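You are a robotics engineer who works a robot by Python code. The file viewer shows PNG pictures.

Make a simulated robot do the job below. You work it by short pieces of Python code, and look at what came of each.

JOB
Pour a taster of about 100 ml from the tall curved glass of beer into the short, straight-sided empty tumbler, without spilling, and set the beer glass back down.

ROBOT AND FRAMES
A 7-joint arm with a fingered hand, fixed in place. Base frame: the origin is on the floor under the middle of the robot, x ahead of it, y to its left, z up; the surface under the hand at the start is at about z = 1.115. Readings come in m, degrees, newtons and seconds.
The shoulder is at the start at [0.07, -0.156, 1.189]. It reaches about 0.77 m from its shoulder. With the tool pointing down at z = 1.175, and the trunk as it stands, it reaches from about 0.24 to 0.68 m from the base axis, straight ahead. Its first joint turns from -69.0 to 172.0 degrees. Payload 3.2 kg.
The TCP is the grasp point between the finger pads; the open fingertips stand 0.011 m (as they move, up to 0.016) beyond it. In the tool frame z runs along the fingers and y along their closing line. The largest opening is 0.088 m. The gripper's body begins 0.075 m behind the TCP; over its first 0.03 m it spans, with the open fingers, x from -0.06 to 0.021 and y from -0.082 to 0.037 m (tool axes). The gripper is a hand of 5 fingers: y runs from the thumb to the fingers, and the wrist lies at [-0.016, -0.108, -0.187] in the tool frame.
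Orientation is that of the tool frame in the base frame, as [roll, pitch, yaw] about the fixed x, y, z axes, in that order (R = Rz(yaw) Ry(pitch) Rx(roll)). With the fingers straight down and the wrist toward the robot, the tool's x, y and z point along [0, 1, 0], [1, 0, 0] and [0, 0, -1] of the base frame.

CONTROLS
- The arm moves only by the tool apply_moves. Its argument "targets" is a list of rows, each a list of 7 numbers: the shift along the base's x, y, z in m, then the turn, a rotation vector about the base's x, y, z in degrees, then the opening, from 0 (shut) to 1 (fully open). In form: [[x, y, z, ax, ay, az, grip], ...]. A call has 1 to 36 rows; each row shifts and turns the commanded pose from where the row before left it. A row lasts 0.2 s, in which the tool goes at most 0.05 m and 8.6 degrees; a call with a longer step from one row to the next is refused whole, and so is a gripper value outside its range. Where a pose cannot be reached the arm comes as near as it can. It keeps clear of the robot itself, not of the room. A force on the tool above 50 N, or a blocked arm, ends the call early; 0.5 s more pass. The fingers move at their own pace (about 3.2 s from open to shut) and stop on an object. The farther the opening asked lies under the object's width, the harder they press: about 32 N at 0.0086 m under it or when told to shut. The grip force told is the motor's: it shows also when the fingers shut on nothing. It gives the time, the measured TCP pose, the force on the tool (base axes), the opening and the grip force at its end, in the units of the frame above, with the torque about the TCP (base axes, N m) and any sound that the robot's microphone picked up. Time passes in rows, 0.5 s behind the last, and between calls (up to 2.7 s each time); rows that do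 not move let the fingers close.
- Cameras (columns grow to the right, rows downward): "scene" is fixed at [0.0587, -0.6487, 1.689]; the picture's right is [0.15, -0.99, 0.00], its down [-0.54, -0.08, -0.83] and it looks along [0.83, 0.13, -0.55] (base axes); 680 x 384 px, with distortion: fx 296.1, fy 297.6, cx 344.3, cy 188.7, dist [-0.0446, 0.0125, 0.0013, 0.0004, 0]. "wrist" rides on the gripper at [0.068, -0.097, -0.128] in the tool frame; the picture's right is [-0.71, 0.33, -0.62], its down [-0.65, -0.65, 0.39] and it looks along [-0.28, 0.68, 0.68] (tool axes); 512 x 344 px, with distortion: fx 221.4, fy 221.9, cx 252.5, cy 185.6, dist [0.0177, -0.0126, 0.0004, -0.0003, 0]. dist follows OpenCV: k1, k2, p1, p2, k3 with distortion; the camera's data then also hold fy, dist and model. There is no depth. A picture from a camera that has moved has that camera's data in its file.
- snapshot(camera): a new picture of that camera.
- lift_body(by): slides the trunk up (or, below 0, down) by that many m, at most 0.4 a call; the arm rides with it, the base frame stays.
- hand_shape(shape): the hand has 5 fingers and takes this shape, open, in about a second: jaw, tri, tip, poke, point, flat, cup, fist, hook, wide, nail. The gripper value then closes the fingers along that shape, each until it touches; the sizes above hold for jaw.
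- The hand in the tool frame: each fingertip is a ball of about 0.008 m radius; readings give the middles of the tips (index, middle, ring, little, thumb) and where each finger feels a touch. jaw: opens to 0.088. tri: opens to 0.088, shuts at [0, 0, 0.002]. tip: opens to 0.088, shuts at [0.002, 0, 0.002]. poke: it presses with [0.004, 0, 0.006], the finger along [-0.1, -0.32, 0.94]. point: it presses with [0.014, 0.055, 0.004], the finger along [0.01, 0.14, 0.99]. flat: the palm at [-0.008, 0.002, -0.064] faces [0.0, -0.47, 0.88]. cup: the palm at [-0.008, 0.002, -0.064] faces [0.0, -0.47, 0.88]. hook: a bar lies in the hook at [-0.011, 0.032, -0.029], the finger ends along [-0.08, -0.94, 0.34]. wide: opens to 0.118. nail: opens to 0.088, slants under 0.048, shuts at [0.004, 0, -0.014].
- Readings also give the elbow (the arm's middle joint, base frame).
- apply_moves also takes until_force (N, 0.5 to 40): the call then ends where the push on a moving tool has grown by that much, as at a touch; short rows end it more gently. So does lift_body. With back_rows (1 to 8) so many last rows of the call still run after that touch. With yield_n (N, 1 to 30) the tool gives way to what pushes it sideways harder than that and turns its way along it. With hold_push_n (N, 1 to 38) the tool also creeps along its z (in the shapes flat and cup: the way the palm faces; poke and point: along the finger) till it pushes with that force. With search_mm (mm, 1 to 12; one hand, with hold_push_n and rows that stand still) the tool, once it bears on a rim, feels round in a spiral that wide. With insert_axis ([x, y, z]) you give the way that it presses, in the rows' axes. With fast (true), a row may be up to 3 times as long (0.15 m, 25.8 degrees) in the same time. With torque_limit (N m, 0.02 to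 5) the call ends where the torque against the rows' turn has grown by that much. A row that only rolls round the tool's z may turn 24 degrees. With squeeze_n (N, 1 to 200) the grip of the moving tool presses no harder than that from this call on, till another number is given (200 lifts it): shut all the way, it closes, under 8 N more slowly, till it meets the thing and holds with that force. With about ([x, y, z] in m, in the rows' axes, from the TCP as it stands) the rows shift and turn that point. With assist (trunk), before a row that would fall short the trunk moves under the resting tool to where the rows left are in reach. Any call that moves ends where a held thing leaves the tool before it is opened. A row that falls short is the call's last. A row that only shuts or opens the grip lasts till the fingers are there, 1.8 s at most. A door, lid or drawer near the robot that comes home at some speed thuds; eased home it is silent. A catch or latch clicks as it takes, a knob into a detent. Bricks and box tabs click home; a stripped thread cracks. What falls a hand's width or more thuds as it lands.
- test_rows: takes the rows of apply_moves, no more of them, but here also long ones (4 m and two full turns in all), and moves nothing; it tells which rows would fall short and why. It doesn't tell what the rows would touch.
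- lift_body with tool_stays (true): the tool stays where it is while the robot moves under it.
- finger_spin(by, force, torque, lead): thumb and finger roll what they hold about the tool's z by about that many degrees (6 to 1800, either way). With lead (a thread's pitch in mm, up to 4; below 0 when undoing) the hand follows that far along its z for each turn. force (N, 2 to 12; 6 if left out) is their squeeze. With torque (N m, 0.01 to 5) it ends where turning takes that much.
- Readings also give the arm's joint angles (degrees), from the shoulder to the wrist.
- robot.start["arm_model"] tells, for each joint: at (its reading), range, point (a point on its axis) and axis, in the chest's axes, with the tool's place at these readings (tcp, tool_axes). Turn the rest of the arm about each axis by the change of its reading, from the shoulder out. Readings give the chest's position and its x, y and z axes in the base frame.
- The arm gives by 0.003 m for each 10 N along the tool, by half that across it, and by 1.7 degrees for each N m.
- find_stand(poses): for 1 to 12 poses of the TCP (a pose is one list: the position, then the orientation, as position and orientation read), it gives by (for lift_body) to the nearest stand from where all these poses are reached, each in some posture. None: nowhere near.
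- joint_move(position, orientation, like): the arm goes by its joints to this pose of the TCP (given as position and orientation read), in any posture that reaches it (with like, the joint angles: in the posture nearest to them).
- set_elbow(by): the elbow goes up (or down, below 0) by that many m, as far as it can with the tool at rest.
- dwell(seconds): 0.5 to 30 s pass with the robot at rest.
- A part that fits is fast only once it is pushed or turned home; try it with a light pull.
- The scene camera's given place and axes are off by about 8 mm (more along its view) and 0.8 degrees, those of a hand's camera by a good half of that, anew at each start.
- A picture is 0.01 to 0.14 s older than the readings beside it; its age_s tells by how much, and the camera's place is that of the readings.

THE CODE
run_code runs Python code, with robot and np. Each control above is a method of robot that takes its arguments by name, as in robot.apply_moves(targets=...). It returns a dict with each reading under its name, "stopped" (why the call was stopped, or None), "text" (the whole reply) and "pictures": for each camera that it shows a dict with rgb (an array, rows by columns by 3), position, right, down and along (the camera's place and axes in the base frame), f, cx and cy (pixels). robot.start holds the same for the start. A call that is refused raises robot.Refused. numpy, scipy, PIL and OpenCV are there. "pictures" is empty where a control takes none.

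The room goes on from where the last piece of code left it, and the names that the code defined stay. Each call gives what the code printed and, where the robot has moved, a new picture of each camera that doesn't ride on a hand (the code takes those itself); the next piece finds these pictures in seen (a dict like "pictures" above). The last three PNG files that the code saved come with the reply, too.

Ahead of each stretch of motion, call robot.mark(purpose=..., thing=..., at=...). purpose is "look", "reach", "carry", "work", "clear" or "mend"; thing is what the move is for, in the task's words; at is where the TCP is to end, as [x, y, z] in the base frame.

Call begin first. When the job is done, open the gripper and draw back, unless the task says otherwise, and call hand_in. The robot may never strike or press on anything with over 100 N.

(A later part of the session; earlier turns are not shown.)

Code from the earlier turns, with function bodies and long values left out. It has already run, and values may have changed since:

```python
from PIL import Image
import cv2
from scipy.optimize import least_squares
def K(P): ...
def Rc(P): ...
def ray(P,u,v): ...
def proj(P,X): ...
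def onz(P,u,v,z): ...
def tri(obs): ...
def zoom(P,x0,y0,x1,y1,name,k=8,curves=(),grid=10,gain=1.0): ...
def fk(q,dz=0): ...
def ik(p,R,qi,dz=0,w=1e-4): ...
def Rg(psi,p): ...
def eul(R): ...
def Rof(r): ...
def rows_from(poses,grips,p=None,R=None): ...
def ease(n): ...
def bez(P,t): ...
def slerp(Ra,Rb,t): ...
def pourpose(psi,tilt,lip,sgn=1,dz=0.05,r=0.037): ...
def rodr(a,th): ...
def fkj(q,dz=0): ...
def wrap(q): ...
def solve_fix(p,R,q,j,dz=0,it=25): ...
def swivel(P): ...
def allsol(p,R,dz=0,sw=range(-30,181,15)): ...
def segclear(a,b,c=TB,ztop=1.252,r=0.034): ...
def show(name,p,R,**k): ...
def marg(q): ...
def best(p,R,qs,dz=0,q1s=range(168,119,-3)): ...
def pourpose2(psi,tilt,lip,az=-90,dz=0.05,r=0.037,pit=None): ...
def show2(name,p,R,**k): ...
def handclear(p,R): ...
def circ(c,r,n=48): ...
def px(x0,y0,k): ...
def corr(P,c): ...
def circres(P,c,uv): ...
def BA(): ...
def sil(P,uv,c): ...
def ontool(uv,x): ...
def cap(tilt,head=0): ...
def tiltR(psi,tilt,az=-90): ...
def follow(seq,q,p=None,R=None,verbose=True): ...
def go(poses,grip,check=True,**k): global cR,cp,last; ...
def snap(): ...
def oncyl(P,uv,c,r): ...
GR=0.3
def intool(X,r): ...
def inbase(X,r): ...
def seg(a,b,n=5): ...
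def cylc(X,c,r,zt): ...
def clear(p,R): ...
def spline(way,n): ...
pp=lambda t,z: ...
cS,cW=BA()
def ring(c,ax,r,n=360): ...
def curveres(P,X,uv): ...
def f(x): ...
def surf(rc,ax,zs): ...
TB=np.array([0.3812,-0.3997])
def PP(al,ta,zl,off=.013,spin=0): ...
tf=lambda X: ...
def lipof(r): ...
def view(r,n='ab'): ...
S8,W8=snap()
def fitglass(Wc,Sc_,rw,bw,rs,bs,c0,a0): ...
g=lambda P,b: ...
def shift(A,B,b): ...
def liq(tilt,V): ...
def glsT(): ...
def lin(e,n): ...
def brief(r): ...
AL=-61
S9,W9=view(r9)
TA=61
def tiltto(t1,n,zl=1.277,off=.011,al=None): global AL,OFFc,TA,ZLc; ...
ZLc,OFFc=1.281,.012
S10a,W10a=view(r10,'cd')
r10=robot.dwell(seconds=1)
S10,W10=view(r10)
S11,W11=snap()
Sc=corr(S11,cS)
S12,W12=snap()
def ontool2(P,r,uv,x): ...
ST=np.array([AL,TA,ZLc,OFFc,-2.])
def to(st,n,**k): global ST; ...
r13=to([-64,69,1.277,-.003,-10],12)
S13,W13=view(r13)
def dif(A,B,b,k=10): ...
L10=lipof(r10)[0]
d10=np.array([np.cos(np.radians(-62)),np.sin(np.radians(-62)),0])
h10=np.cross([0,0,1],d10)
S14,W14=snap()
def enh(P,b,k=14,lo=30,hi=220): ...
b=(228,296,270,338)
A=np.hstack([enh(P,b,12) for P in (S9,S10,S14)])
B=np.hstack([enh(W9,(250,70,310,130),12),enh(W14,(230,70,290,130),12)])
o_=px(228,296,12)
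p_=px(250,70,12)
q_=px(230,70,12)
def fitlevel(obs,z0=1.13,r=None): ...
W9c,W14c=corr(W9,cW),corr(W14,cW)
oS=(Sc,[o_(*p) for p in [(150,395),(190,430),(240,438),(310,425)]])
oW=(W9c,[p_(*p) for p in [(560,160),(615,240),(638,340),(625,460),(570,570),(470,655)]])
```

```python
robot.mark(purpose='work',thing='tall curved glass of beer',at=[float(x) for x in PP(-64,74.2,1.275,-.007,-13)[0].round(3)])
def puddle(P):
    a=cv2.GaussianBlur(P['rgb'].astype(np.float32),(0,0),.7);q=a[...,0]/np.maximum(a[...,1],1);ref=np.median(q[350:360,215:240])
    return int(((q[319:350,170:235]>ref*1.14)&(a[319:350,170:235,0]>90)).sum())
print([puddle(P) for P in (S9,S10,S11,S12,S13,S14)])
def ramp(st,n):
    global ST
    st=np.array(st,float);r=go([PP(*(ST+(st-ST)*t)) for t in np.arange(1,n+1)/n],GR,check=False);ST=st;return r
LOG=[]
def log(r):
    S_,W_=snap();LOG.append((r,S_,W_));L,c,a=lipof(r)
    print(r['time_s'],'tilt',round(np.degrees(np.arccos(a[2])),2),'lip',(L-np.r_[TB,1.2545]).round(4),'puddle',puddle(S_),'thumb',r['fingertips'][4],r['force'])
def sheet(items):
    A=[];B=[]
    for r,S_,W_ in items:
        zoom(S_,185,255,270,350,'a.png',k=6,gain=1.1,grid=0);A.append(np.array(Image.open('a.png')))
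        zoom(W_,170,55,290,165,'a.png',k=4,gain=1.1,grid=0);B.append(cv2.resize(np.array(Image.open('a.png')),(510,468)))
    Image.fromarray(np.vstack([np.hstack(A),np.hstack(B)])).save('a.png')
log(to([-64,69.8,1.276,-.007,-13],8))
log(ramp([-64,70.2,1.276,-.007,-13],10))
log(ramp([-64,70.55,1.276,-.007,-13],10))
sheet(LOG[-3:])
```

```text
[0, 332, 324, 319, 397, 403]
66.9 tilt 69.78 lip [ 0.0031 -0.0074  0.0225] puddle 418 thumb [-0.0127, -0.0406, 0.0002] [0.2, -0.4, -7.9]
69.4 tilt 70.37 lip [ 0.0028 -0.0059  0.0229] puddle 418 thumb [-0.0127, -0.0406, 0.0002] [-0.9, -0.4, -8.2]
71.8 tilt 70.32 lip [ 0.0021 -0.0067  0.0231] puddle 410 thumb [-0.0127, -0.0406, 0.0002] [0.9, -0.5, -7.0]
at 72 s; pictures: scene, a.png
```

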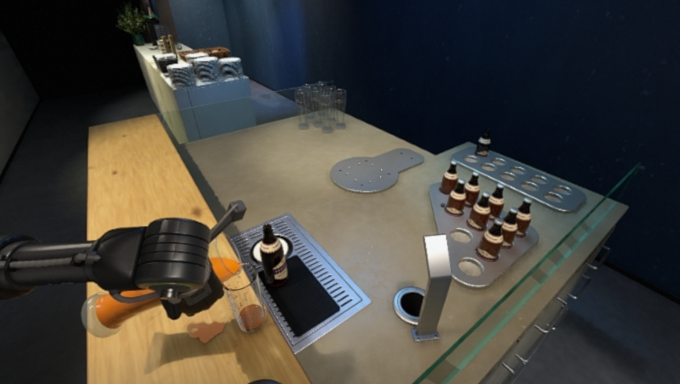

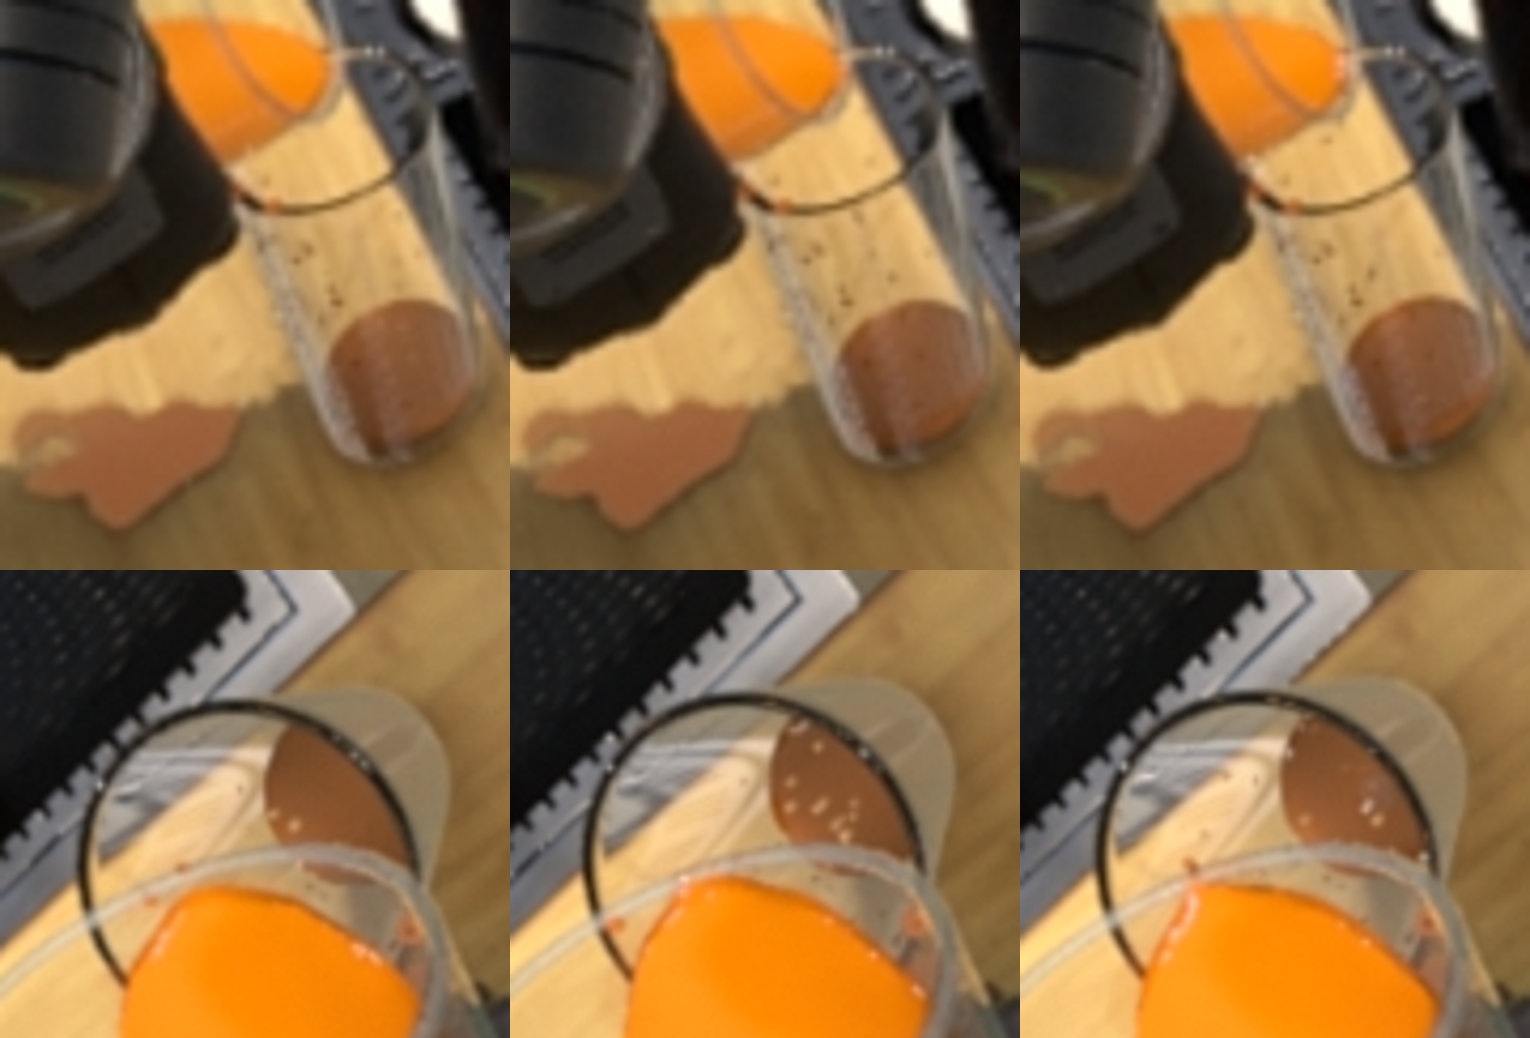

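```python
def level(P):
    a=cv2.GaussianBlur(P['rgb'].astype(np.float32),(0,0),.5)[...,1];zs=np.arange(1.124,1.20,.0005);o=[]
    for z in zs:
        r=.0265+(z-1.122)*.028;t=np.radians(np.arange(10,66,5));p=proj(Sc,np.c_[TB[0]+r*np.cos(t),TB[1]+r*np.sin(t),0*t+z]).astype(np.float32)
        o.append(cv2.remap(a,p[None,:,0],p[None,:,1],cv2.INTER_CUBIC).mean())
    from scipy.ndimage import gaussian_filter1d
    z=zs[np.argmax(gaussian_filter1d(np.array(o),4,order=1))];r=.0265+(z-1.122)*.014
    return round(float(z),4),round(float(np.pi*r*r*(z-1.122)*1e6))
print([level(P) for P in (S12,S13,S14)]+[level(x[1]) for x in LOG])
for t in (70.95,71.35,71.75):
    log(ramp([-64,t,1.276-(t-70.55)*.0006,-.007,-13],10));print(level(LOG[-1][1]))
    if puddle(LOG[-1][1])>440: break
sheet(LOG[-3:])
```

```text
[(1.1295, 17), (1.1295, 17), (1.1295, 17), (1.13, 18), (1.1295, 17), (1.1315, 21)]
77.3 tilt 71.08 lip [ 0.0019 -0.0064  0.0222] puddle 411 thumb [-0.0127, -0.0406, 0.0002] [-0.7, 0.2, -7.7]
(1.1335, 26)
79.7 tilt 71.61 lip [ 0.0026 -0.0061  0.0212] puddle 404 thumb [-0.0127, -0.0406, 0.0002] [-0.4, -0.1, -8.9]
(1.134, 27)
82.3 tilt 71.7 lip [ 0.0019 -0.0058  0.0212] puddle 403 thumb [-0.0127, -0.0406, 0.0002] [-0.1, 0.6, -7.5]
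(1.193, 169)
at 83 s; pictures: scene, a.png
```

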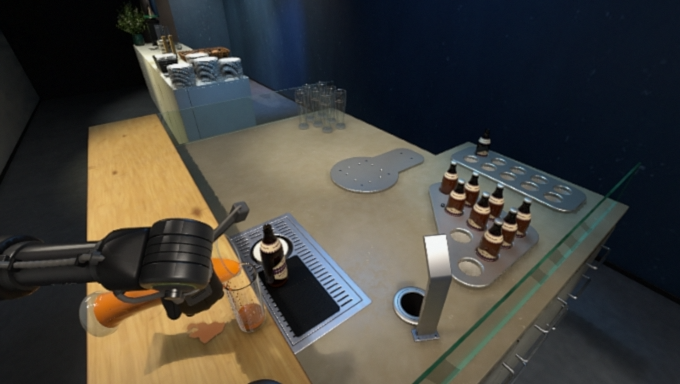

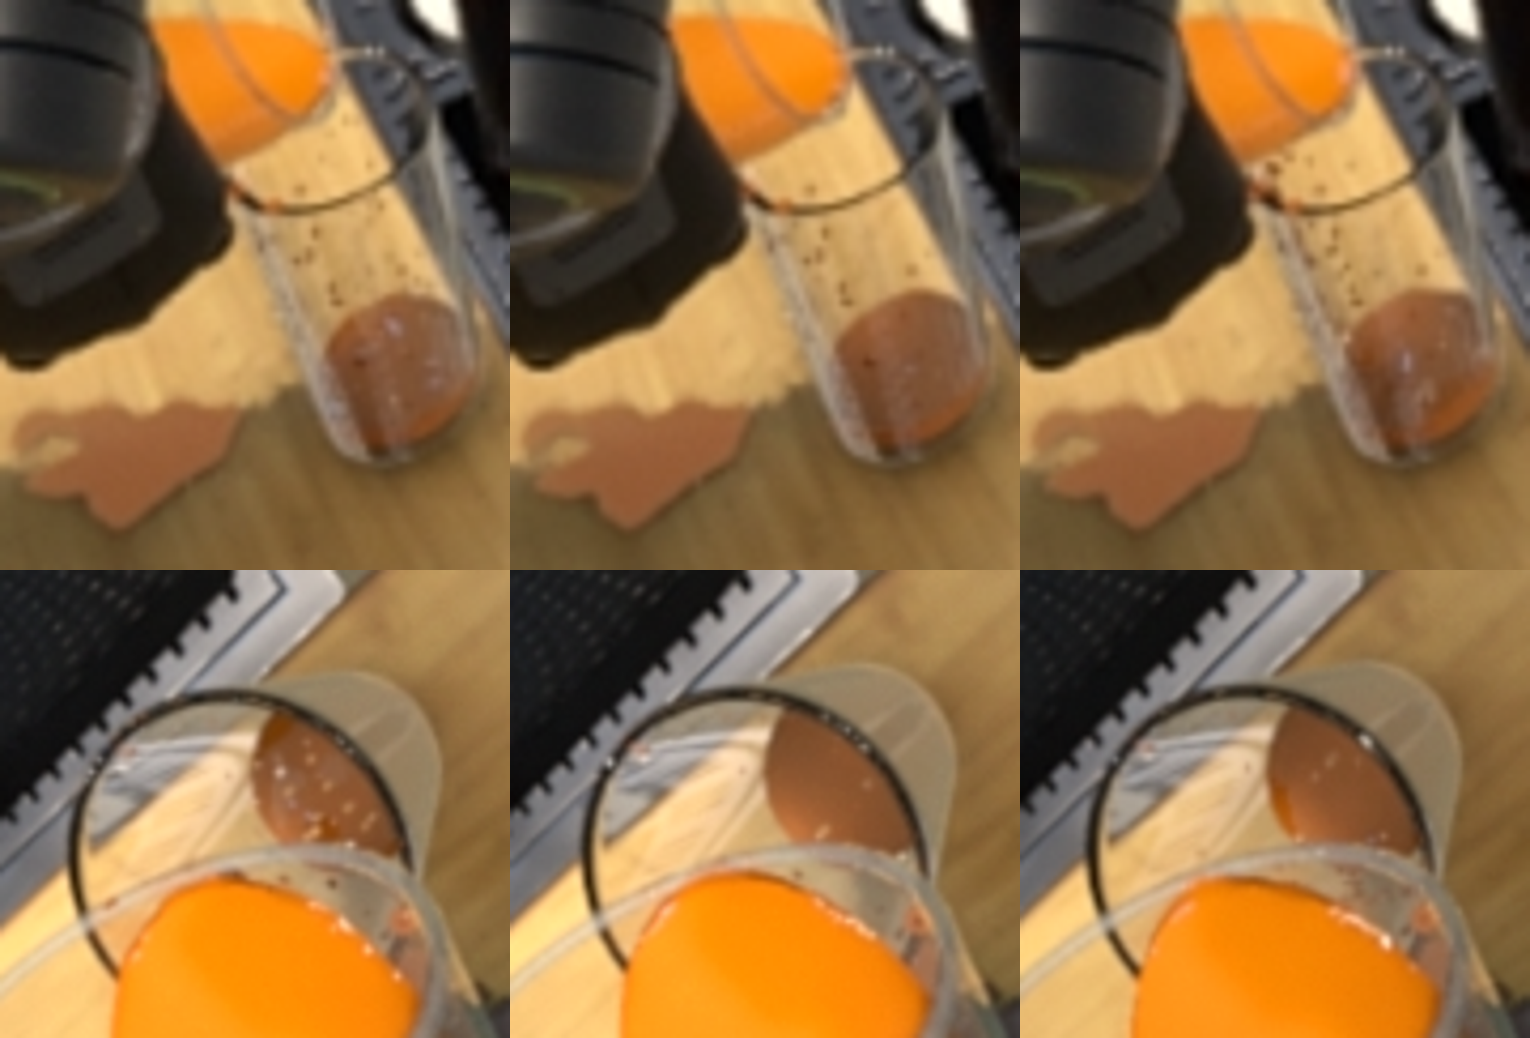

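```python
from scipy.ndimage import gaussian_filter1d
def level(P,az=(35,80)):
    a=cv2.GaussianBlur(P['rgb'].astype(np.float32),(0,0),.5)[...,1];zs=np.arange(1.124,1.18,.0005);o=[]
    for z in zs:
        r=.0265+(z-1.122)*.028;t=np.radians(np.arange(*az,5));p=proj(Sc,np.c_[TB[0]+r*np.cos(t),TB[1]+r*np.sin(t),0*t+z]).astype(np.float32)
        o.append(cv2.remap(a,p[None,:,0],p[None,:,1],cv2.INTER_CUBIC).mean())
    z=zs[np.argmax(gaussian_filter1d(np.array(o),4,order=1))];r=.0265+(z-1.122)*.014
    return round(float(z),4),round(float(np.pi*r*r*(z-1.122)*1e6))
log(last);print([level(x[1]) for x in LOG])
sheet(LOG[-3:])
r,S_,W_=LOG[-2]
zoom(corr(S_,cS),205,250,265,320,'b.png',k=14,gain=1.1)
```

```text
82.3 tilt 71.7 lip [ 0.0019 -0.0058  0.0212] puddle 407 thumb [-0.0127, -0.0406, 0.0002] [-0.1, 0.6, -7.5]
[(1.1295, 17), (1.1295, 17), (1.131, 20), (1.133, 25), (1.1335, 26), (1.135, 29), (1.137, 34)]
at 85 s; pictures: a.png, b.png
```

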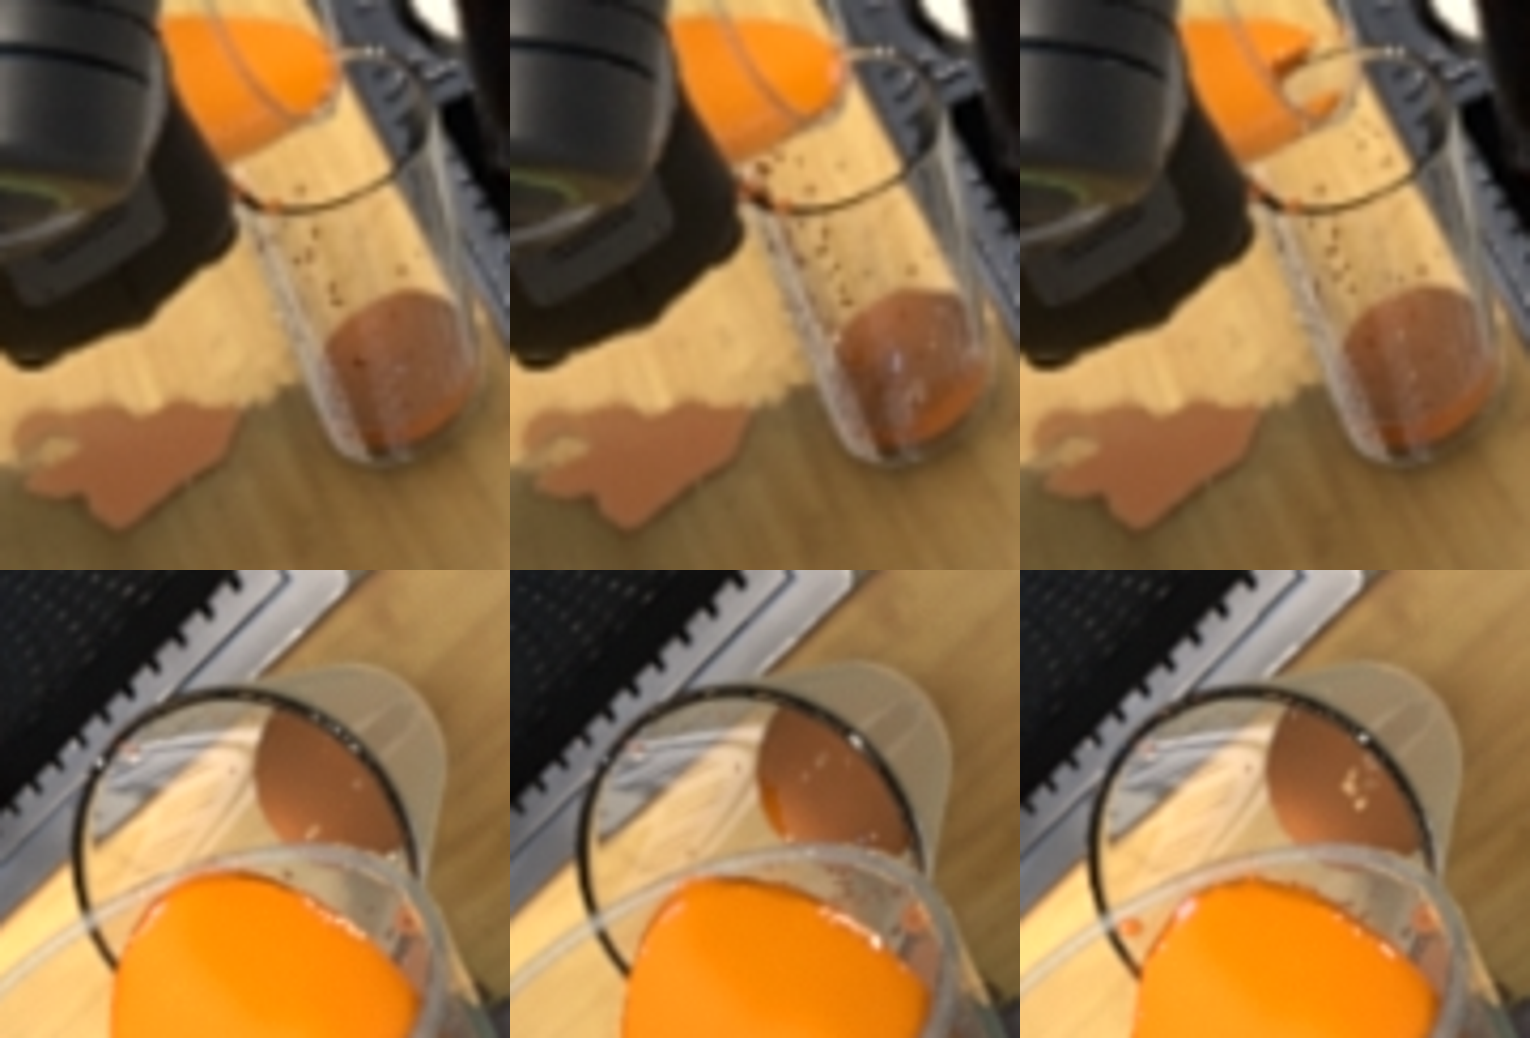

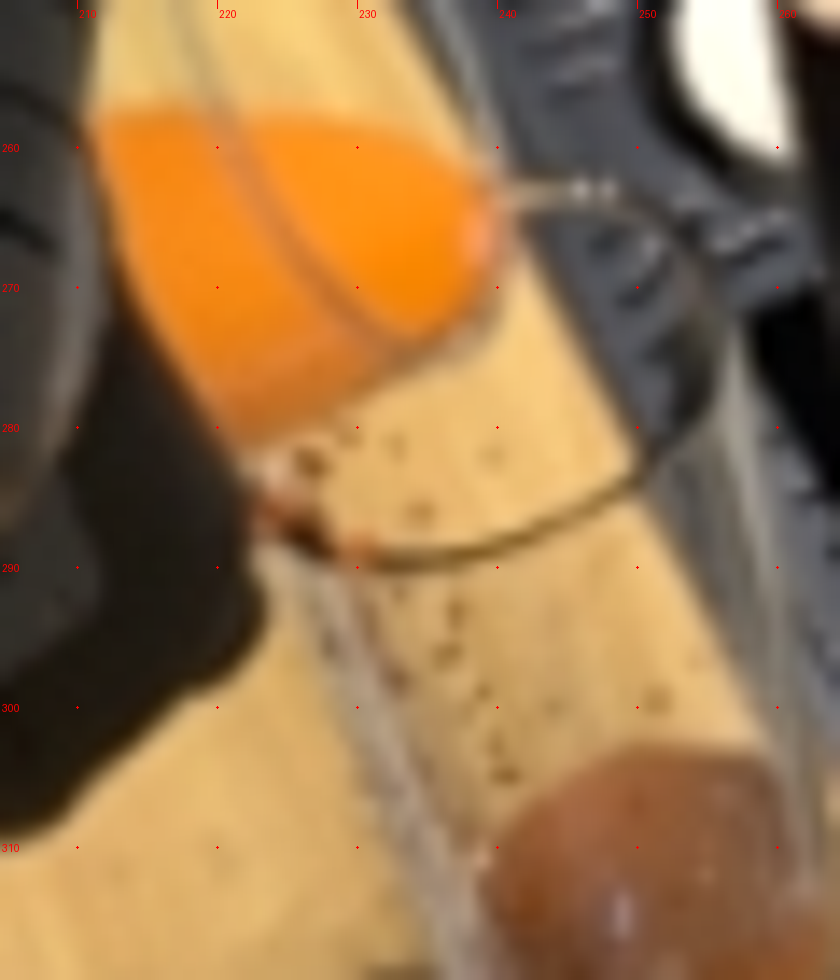

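```python
print(clear(*PP(-64,72.3,1.2745,-.009,-14)),clear(*PP(-64,73.3,1.274,-.009,-14)))
for st in ([-64,72.0,1.275,-.008,-13.5],[-64,72.25,1.2745,-.009,-14],[-64,72.5,1.2744,-.009,-14],[-64,72.75,1.2742,-.009,-14],[-64,73.0,1.274,-.009,-14],[-64,73.25,1.274,-.009,-14]):
    log(ramp(st,10));print(level(LOG[-1][1]))
    if puddle(LOG[-1][1])>432: break
sheet(LOG[-6:-3]);Image.open('a.png').save('b.png');sheet(LOG[-3:])
```

```text
[0.004 0.002 0.271 0.083] [0.004 0.002 0.27  0.086]
87.9 tilt 72.12 lip [ 0.0039 -0.007   0.0194] puddle 413 thumb [-0.0127, -0.0406, 0.0002] [0.6, 0.3, -8.2]
(1.14, 40)
90.7 tilt 72.54 lip [ 0.0019 -0.0077  0.0203] puddle 415 thumb [-0.0127, -0.0406, 0.0002] [0.9, 0.1, -7.2]
(1.1425, 46)
93.1 tilt 72.45 lip [ 0.0018 -0.0081  0.0192] puddle 408 thumb [-0.0127, -0.0406, 0.0002] [-0.2, 0.0, -8.4]
(1.1425, 46)
95.7 tilt 73.08 lip [ 0.002  -0.0071  0.0188] puddle 403 thumb [-0.0127, -0.0406, 0.0002] [-0.1, -0.1, -6.8]
(1.145, 52)
98.1 tilt 73.17 lip [ 0.0039 -0.0067  0.0198] puddle 411 thumb [-0.0127, -0.0406, 0.0002] [-0.3, 0.6, -7.1]
(1.147, 57)
100.5 tilt 73.17 lip [ 0.0029 -0.0085  0.0196] puddle 398 thumb [-0.0127, -0.0406, 0.0002] [0.0, 0.1, -8.0]
(1.15, 64)
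at 101 s; pictures: scene, b.png, a.png
```

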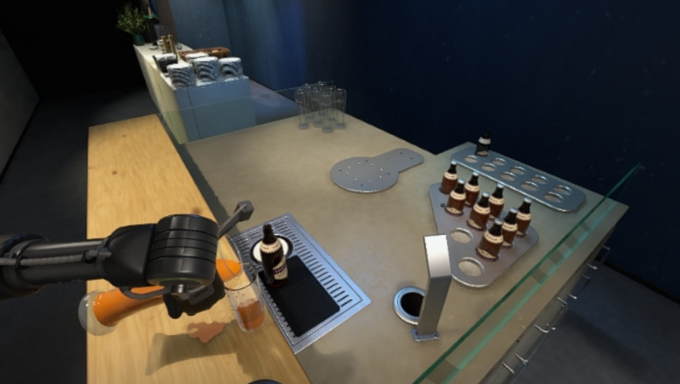

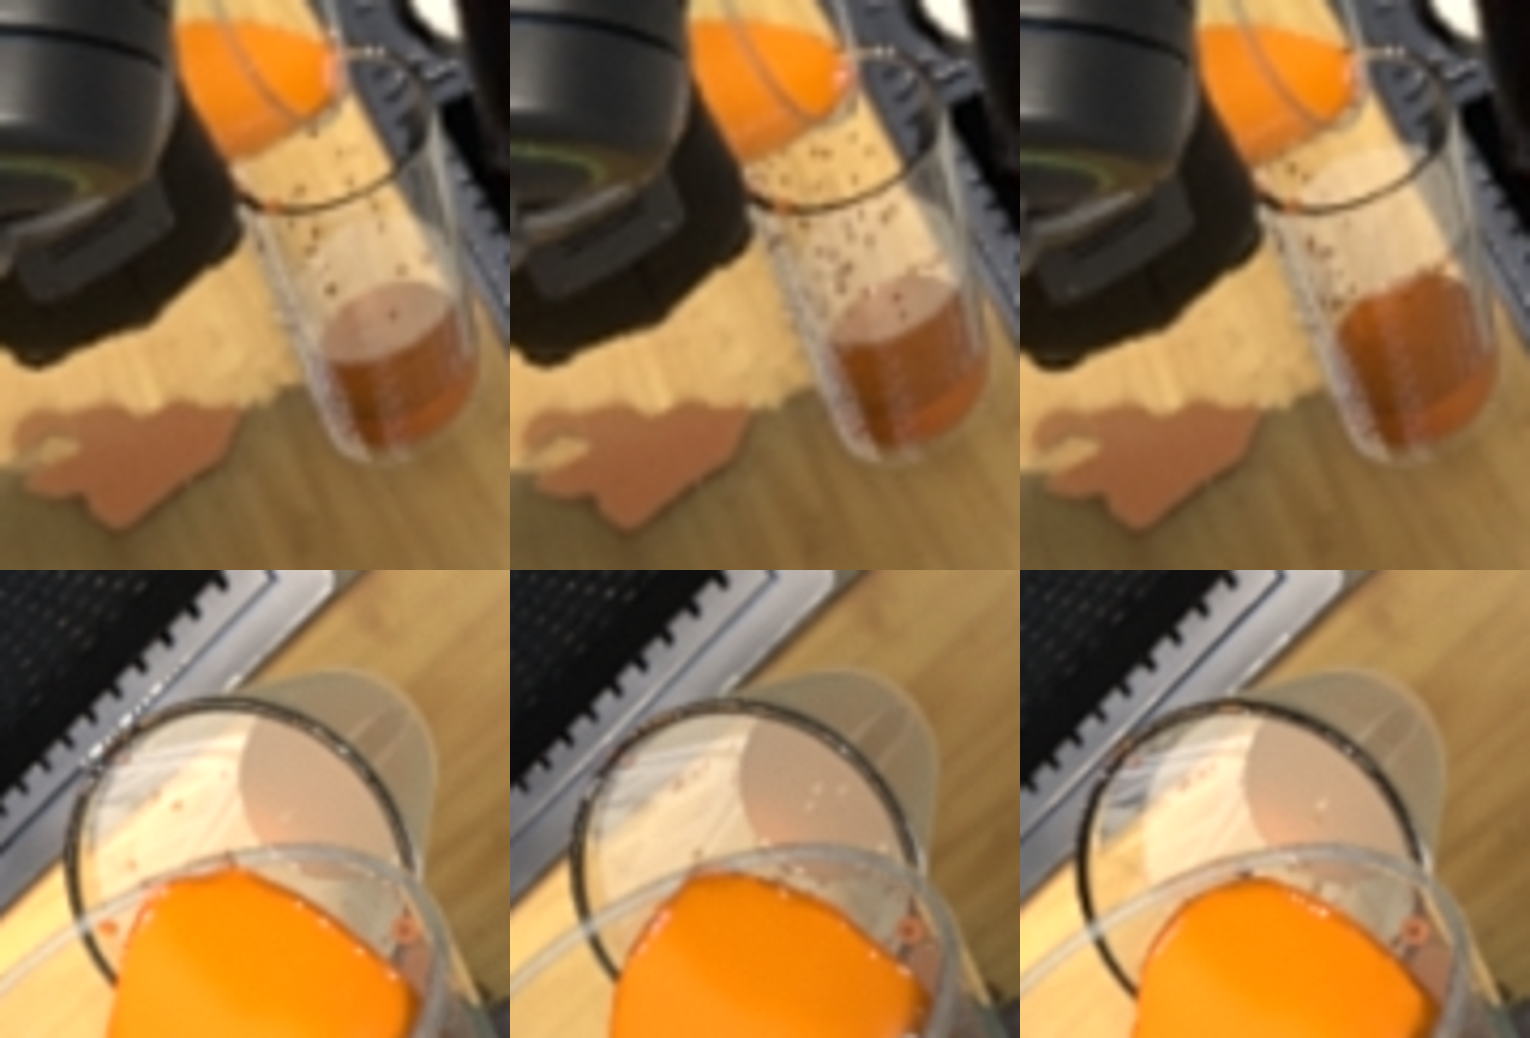

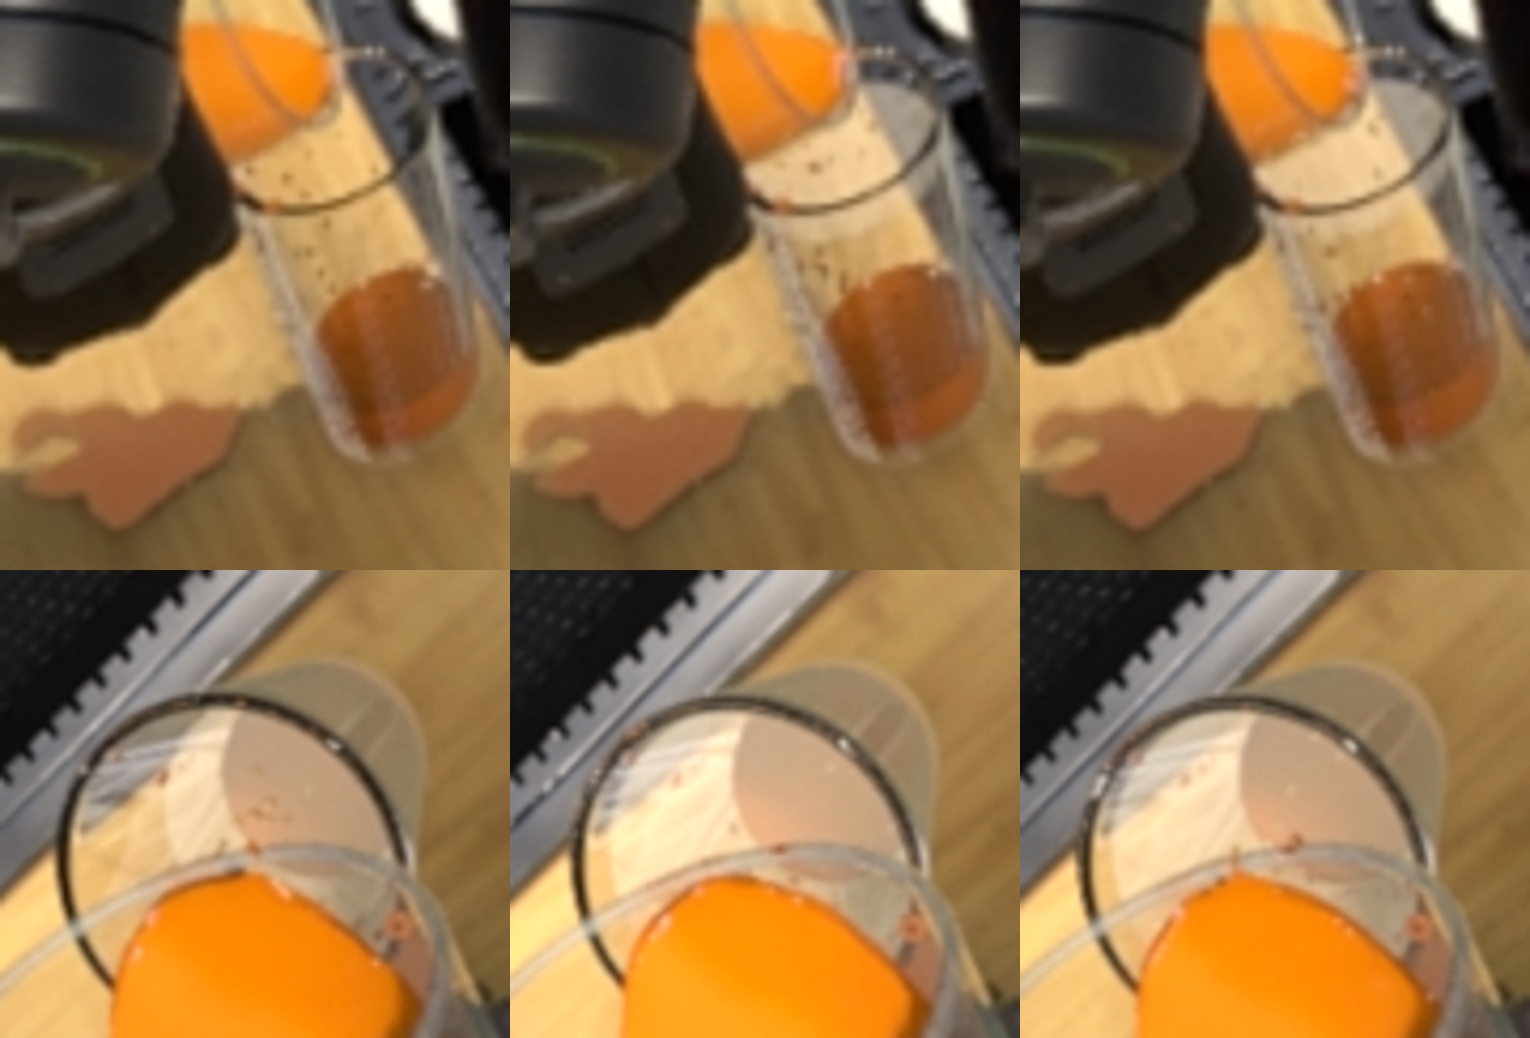

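```python
for t in (73.47,73.68,73.88,74.08):
    log(ramp([-64,t,1.2737,-.009,-14],10));lv=level(LOG[-1][1],(45,95));print(lv,level(LOG[-1][1]))
    if puddle(LOG[-1][1])>432 or lv[1]>90: break
print(last['joint angles'],shift(W8,LOG[-1][2],(135,185,215,240)))
sheet(LOG[-3:])
```

```text
106.0 tilt 73.73 lip [ 0.0025 -0.007   0.0192] puddle 400 thumb [-0.0127, -0.0406, 0.0002] [-0.3, -0.2, -7.5]
(1.1525, 69) (1.1525, 69)
108.6 tilt 73.78 lip [ 0.0011 -0.007   0.0173] puddle 412 thumb [-0.0127, -0.0406, 0.0002] [1.1, 0.8, -7.4]
(1.1525, 69) (1.1525, 69)
111.0 tilt 73.92 lip [ 0.0016 -0.0072  0.0171] puddle 407 thumb [-0.0127, -0.0406, 0.0002] [-0.3, 0.1, -7.7]
(1.154, 73) (1.1545, 74)
113.5 tilt 73.92 lip [ 0.0034 -0.006   0.0176] puddle 408 thumb [-0.0127, -0.0406, 0.0002] [0.3, 0.3, -8.1]
(1.155, 75) (1.1555, 77)
[157.9, -7.6, -78.6, 90.4, 52.0, -112.7, 58.9] [ 0.25 -0.68]
at 114 s; pictures: scene, a.png
```

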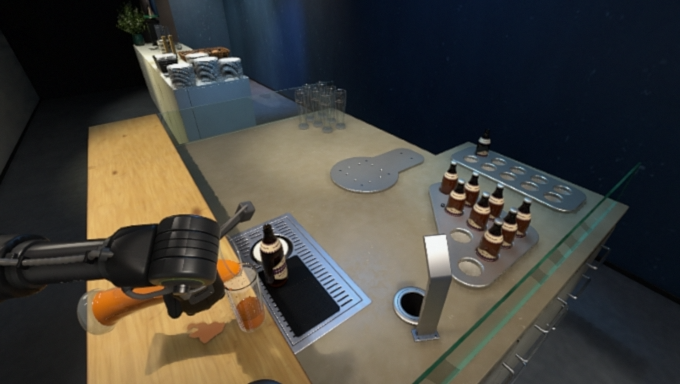

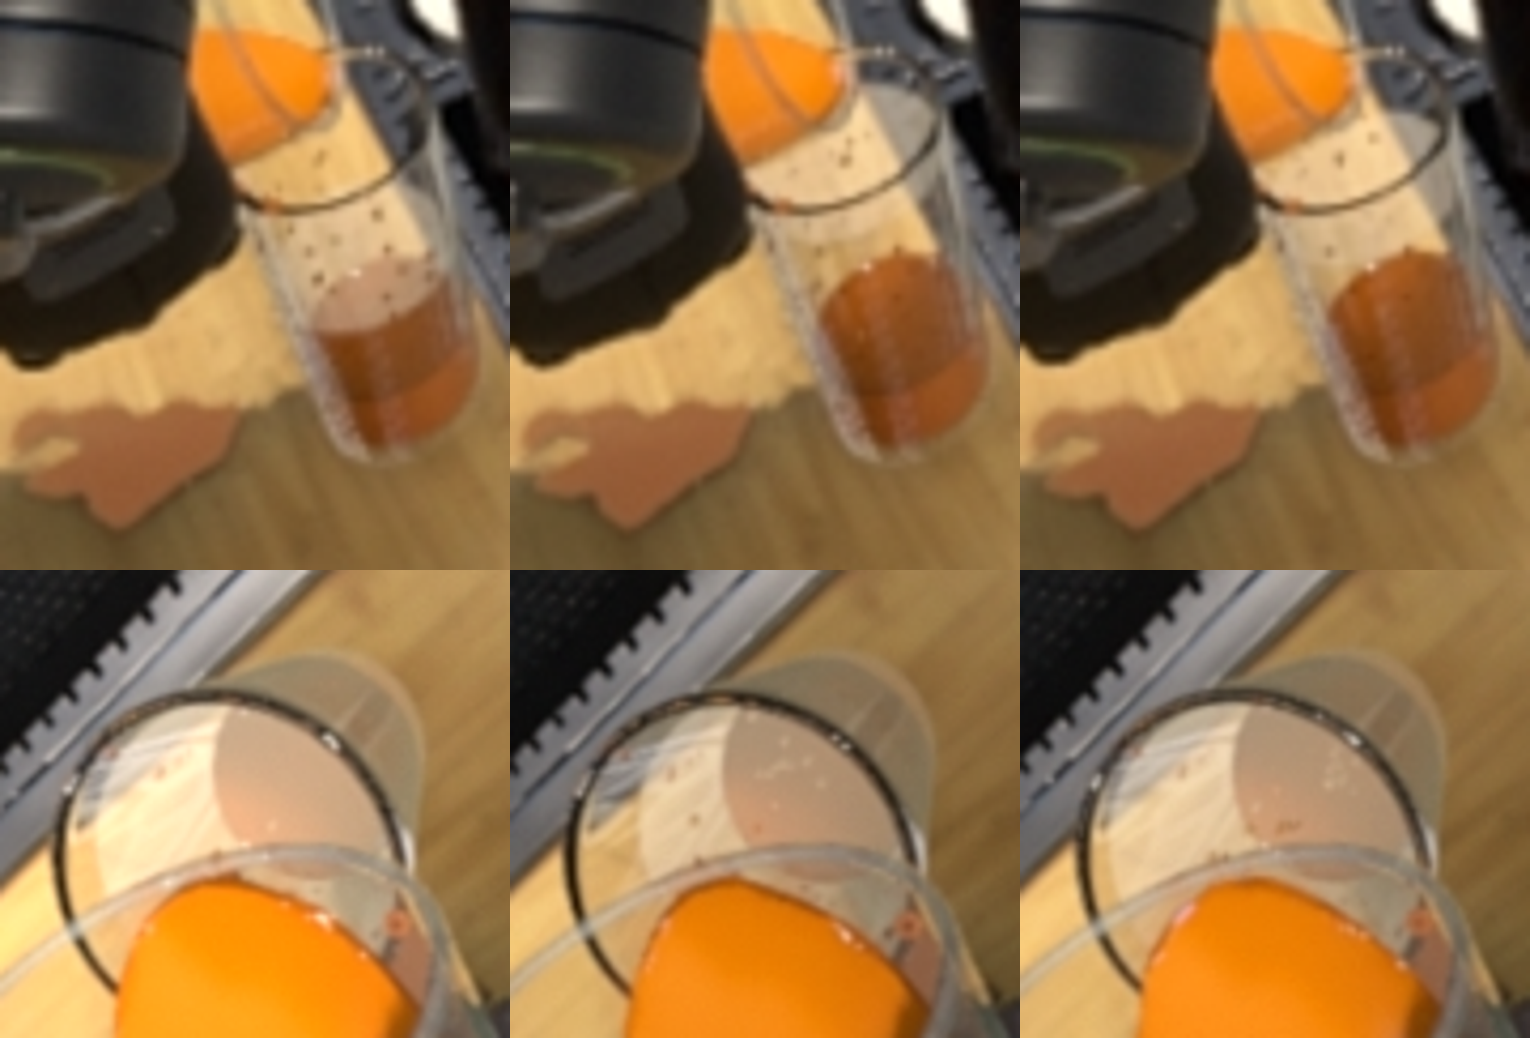

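```python
r15=robot.dwell(seconds=10);print(r15['mean force']);log(r15);_,S15,W15=LOG[-1];print(level(S15))
zoom(S15,222,280,272,338,'a.png',k=16,gain=1.2,grid=5)
zoom(W15,175,60,310,290,'b.png',k=6,gain=1.0,grid=10)
```

```text
[-0.04, 0.08, -7.47]
124.0 tilt 73.92 lip [ 0.0035 -0.0059  0.0176] puddle 417 thumb [-0.0127, -0.0406, 0.0002] [0.5, 0.1, -7.1]
(1.155, 75)
at 124 s; pictures: scene, a.png, b.png
```

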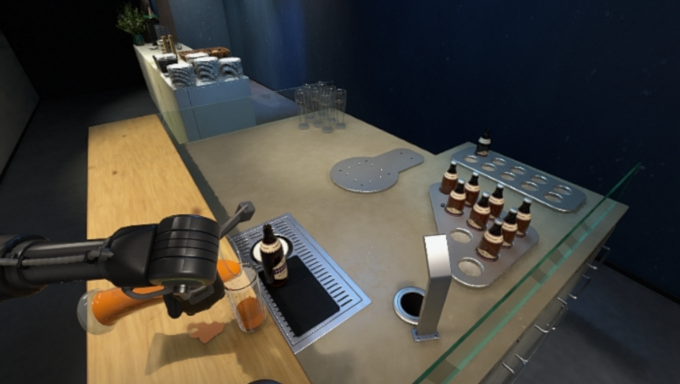

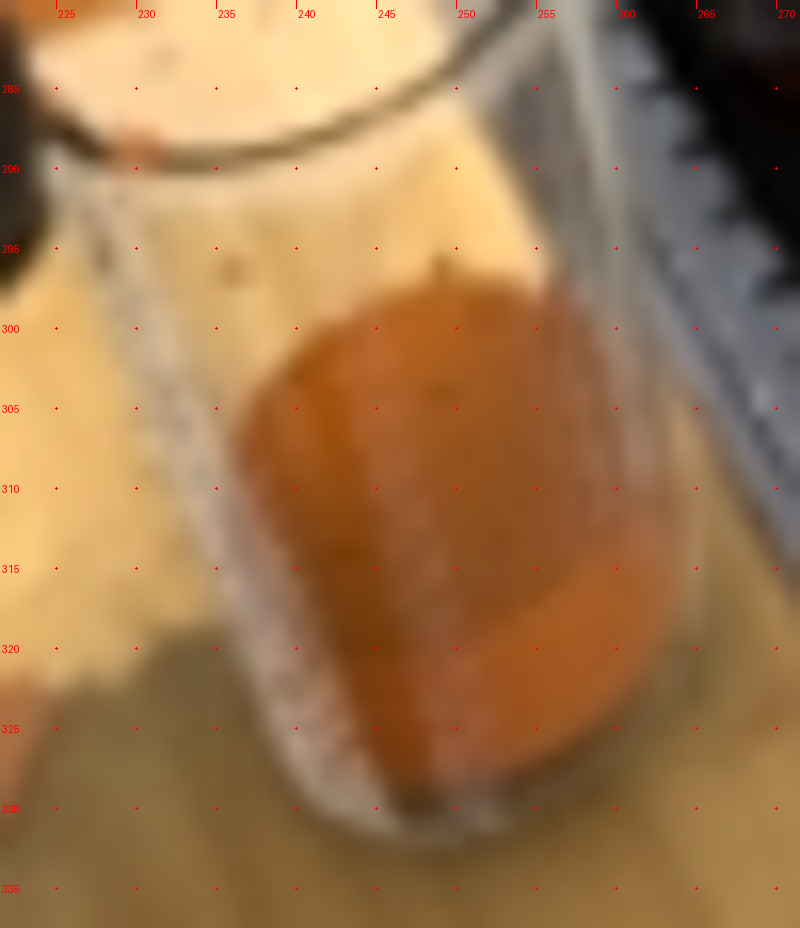

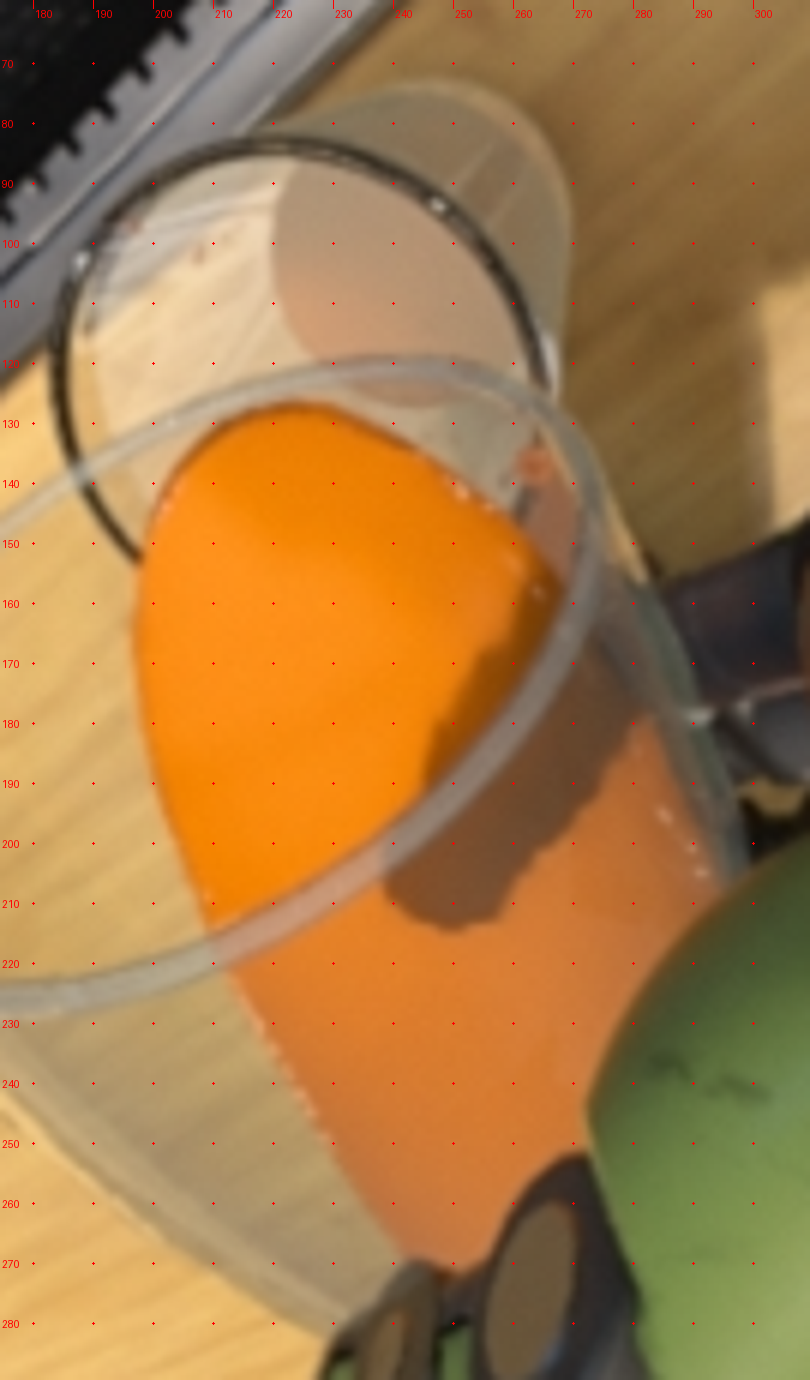

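```python
s_=px(222,280,16);t_=px(175,60,6)
top=[s_(*p) for p in [(232,445),(265,375),(320,318),(390,284),(470,273),(540,285),(600,325),(635,400),(620,530),(560,590),(480,630),(400,652)]]
bot=[s_(*p) for p in [(680,590),(660,665),(600,735),(520,782),(450,798)]]
f=lambda x:np.r_[circres(Sc,np.r_[x[0],x[1],x[2],x[3]],top),circres(Sc,np.r_[x[0],x[1],x[4],x[3]-.001],bot),(x[:2]-TB)/.002]
s=least_squares(f,np.r_[TB,1.155,.027,1.122]);print(s.x.round(4),s.fun.round(1),np.pi*(s.x[3]-.0005)**2*(s.x[2]-s.x[4])*1e6)
W15c=corr(W15,cW)
rim=[t_(*p) for p in [(58,370),(85,260),(160,178),(280,146),(400,180),(490,255),(535,350),(85,480),(135,555)]]
lv=[t_(*p) for p in [(297,165),(277,205),(272,260),(290,325),(325,365),(370,398),(420,407)]]
f=lambda x:np.r_[circres(W15c,np.r_[x[0],x[1],1.2545,x[2]],rim),circres(W15c,np.r_[x[0],x[1],x[3],x[4]],lv)]
s=least_squares(f,np.r_[TB,.031,1.155,.027]);print(s.x.round(4),s.fun.round(1))
ex=[PP(-64,t,1.274,-.009,spin=-14) for t in (75,76,73)]+[PP(-64,68,1.279,-.008,-13),PP(-62,60,1.295,.002,-8)]
print(robot.test_rows(targets=rows_from(ex,GR))['text'].split('\n')[0],[clear(*e) for e in ex])
```

```text
[ 0.3811 -0.3996  1.1556  0.0272  1.1218] [-0.6  0.1  0.5  0.5  0.2 -0.1 -0.5 -0.7  0.6  0.3 -0.1 -0.   0.   0.2
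  0.1 -0.1 -0.2 -0.   0. ] 75.7023900357557
[ 0.3806 -0.3996  0.0308  1.1576  0.0269] [ 0.1 -0.1  0.1  0.  -0.2  0.2 -0.1 -0.1  0.1 -0.1  0.1  0.1  0.2 -0.5
  0.2  0.1]
every row is in reach [array([0.005, 0.003, 0.27 , 0.093]), array([0.006, 0.003, 0.27 , 0.097]), array([0.004, 0.002, 0.27 , 0.085]), array([0.005, 0.001, 0.273, 0.07 ]), array([0.017, 0.005, 0.283, 0.055])]
at 124 s; pictures: scene
```

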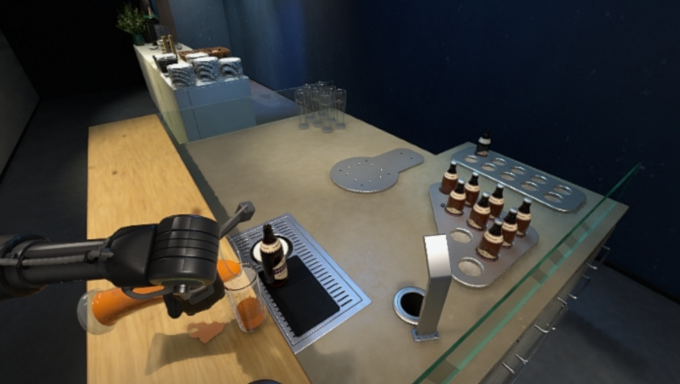

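```python
t=ST[1]
for i in range(8):
    t+=.2
    log(ramp([-64,t,1.274,-.009,-14],10));lv=level(LOG[-1][1],(45,95))[1];l2=level(LOG[-1][1])[1];print(round(t,2),lv,l2)
    if puddle(LOG[-1][1])>435 or (lv+l2)/2>=94: break
print(last['joint angles'])
sheet(LOG[-3:])
```

```text
126.3 tilt 74.6 lip [ 0.0022 -0.0074  0.0184] puddle 405 thumb [-0.0127, -0.0406, 0.0002] [0.0, 0.3, -7.5]
74.28 82 35
128.7 tilt 74.47 lip [ 0.0014 -0.0073  0.0177] puddle 414 thumb [-0.0127, -0.0406, 0.0002] [0.0, 0.8, -7.2]
74.48 87 86
131.2 tilt 74.47 lip [ 0.0015 -0.0071  0.0175] puddle 403 thumb [-0.0127, -0.0406, 0.0002] [-0.9, -0.4, -7.8]
74.68 91 92
133.6 tilt 75.36 lip [ 0.0016 -0.0073  0.0162] puddle 418 thumb [-0.0127, -0.0406, 0.0002] [0.2, 0.3, -6.8]
74.88 97 98
[157.8, -6.6, -78.4, 89.4, 51.8, -113.7, 59.8]
at 134 s; pictures: scene, a.png
```

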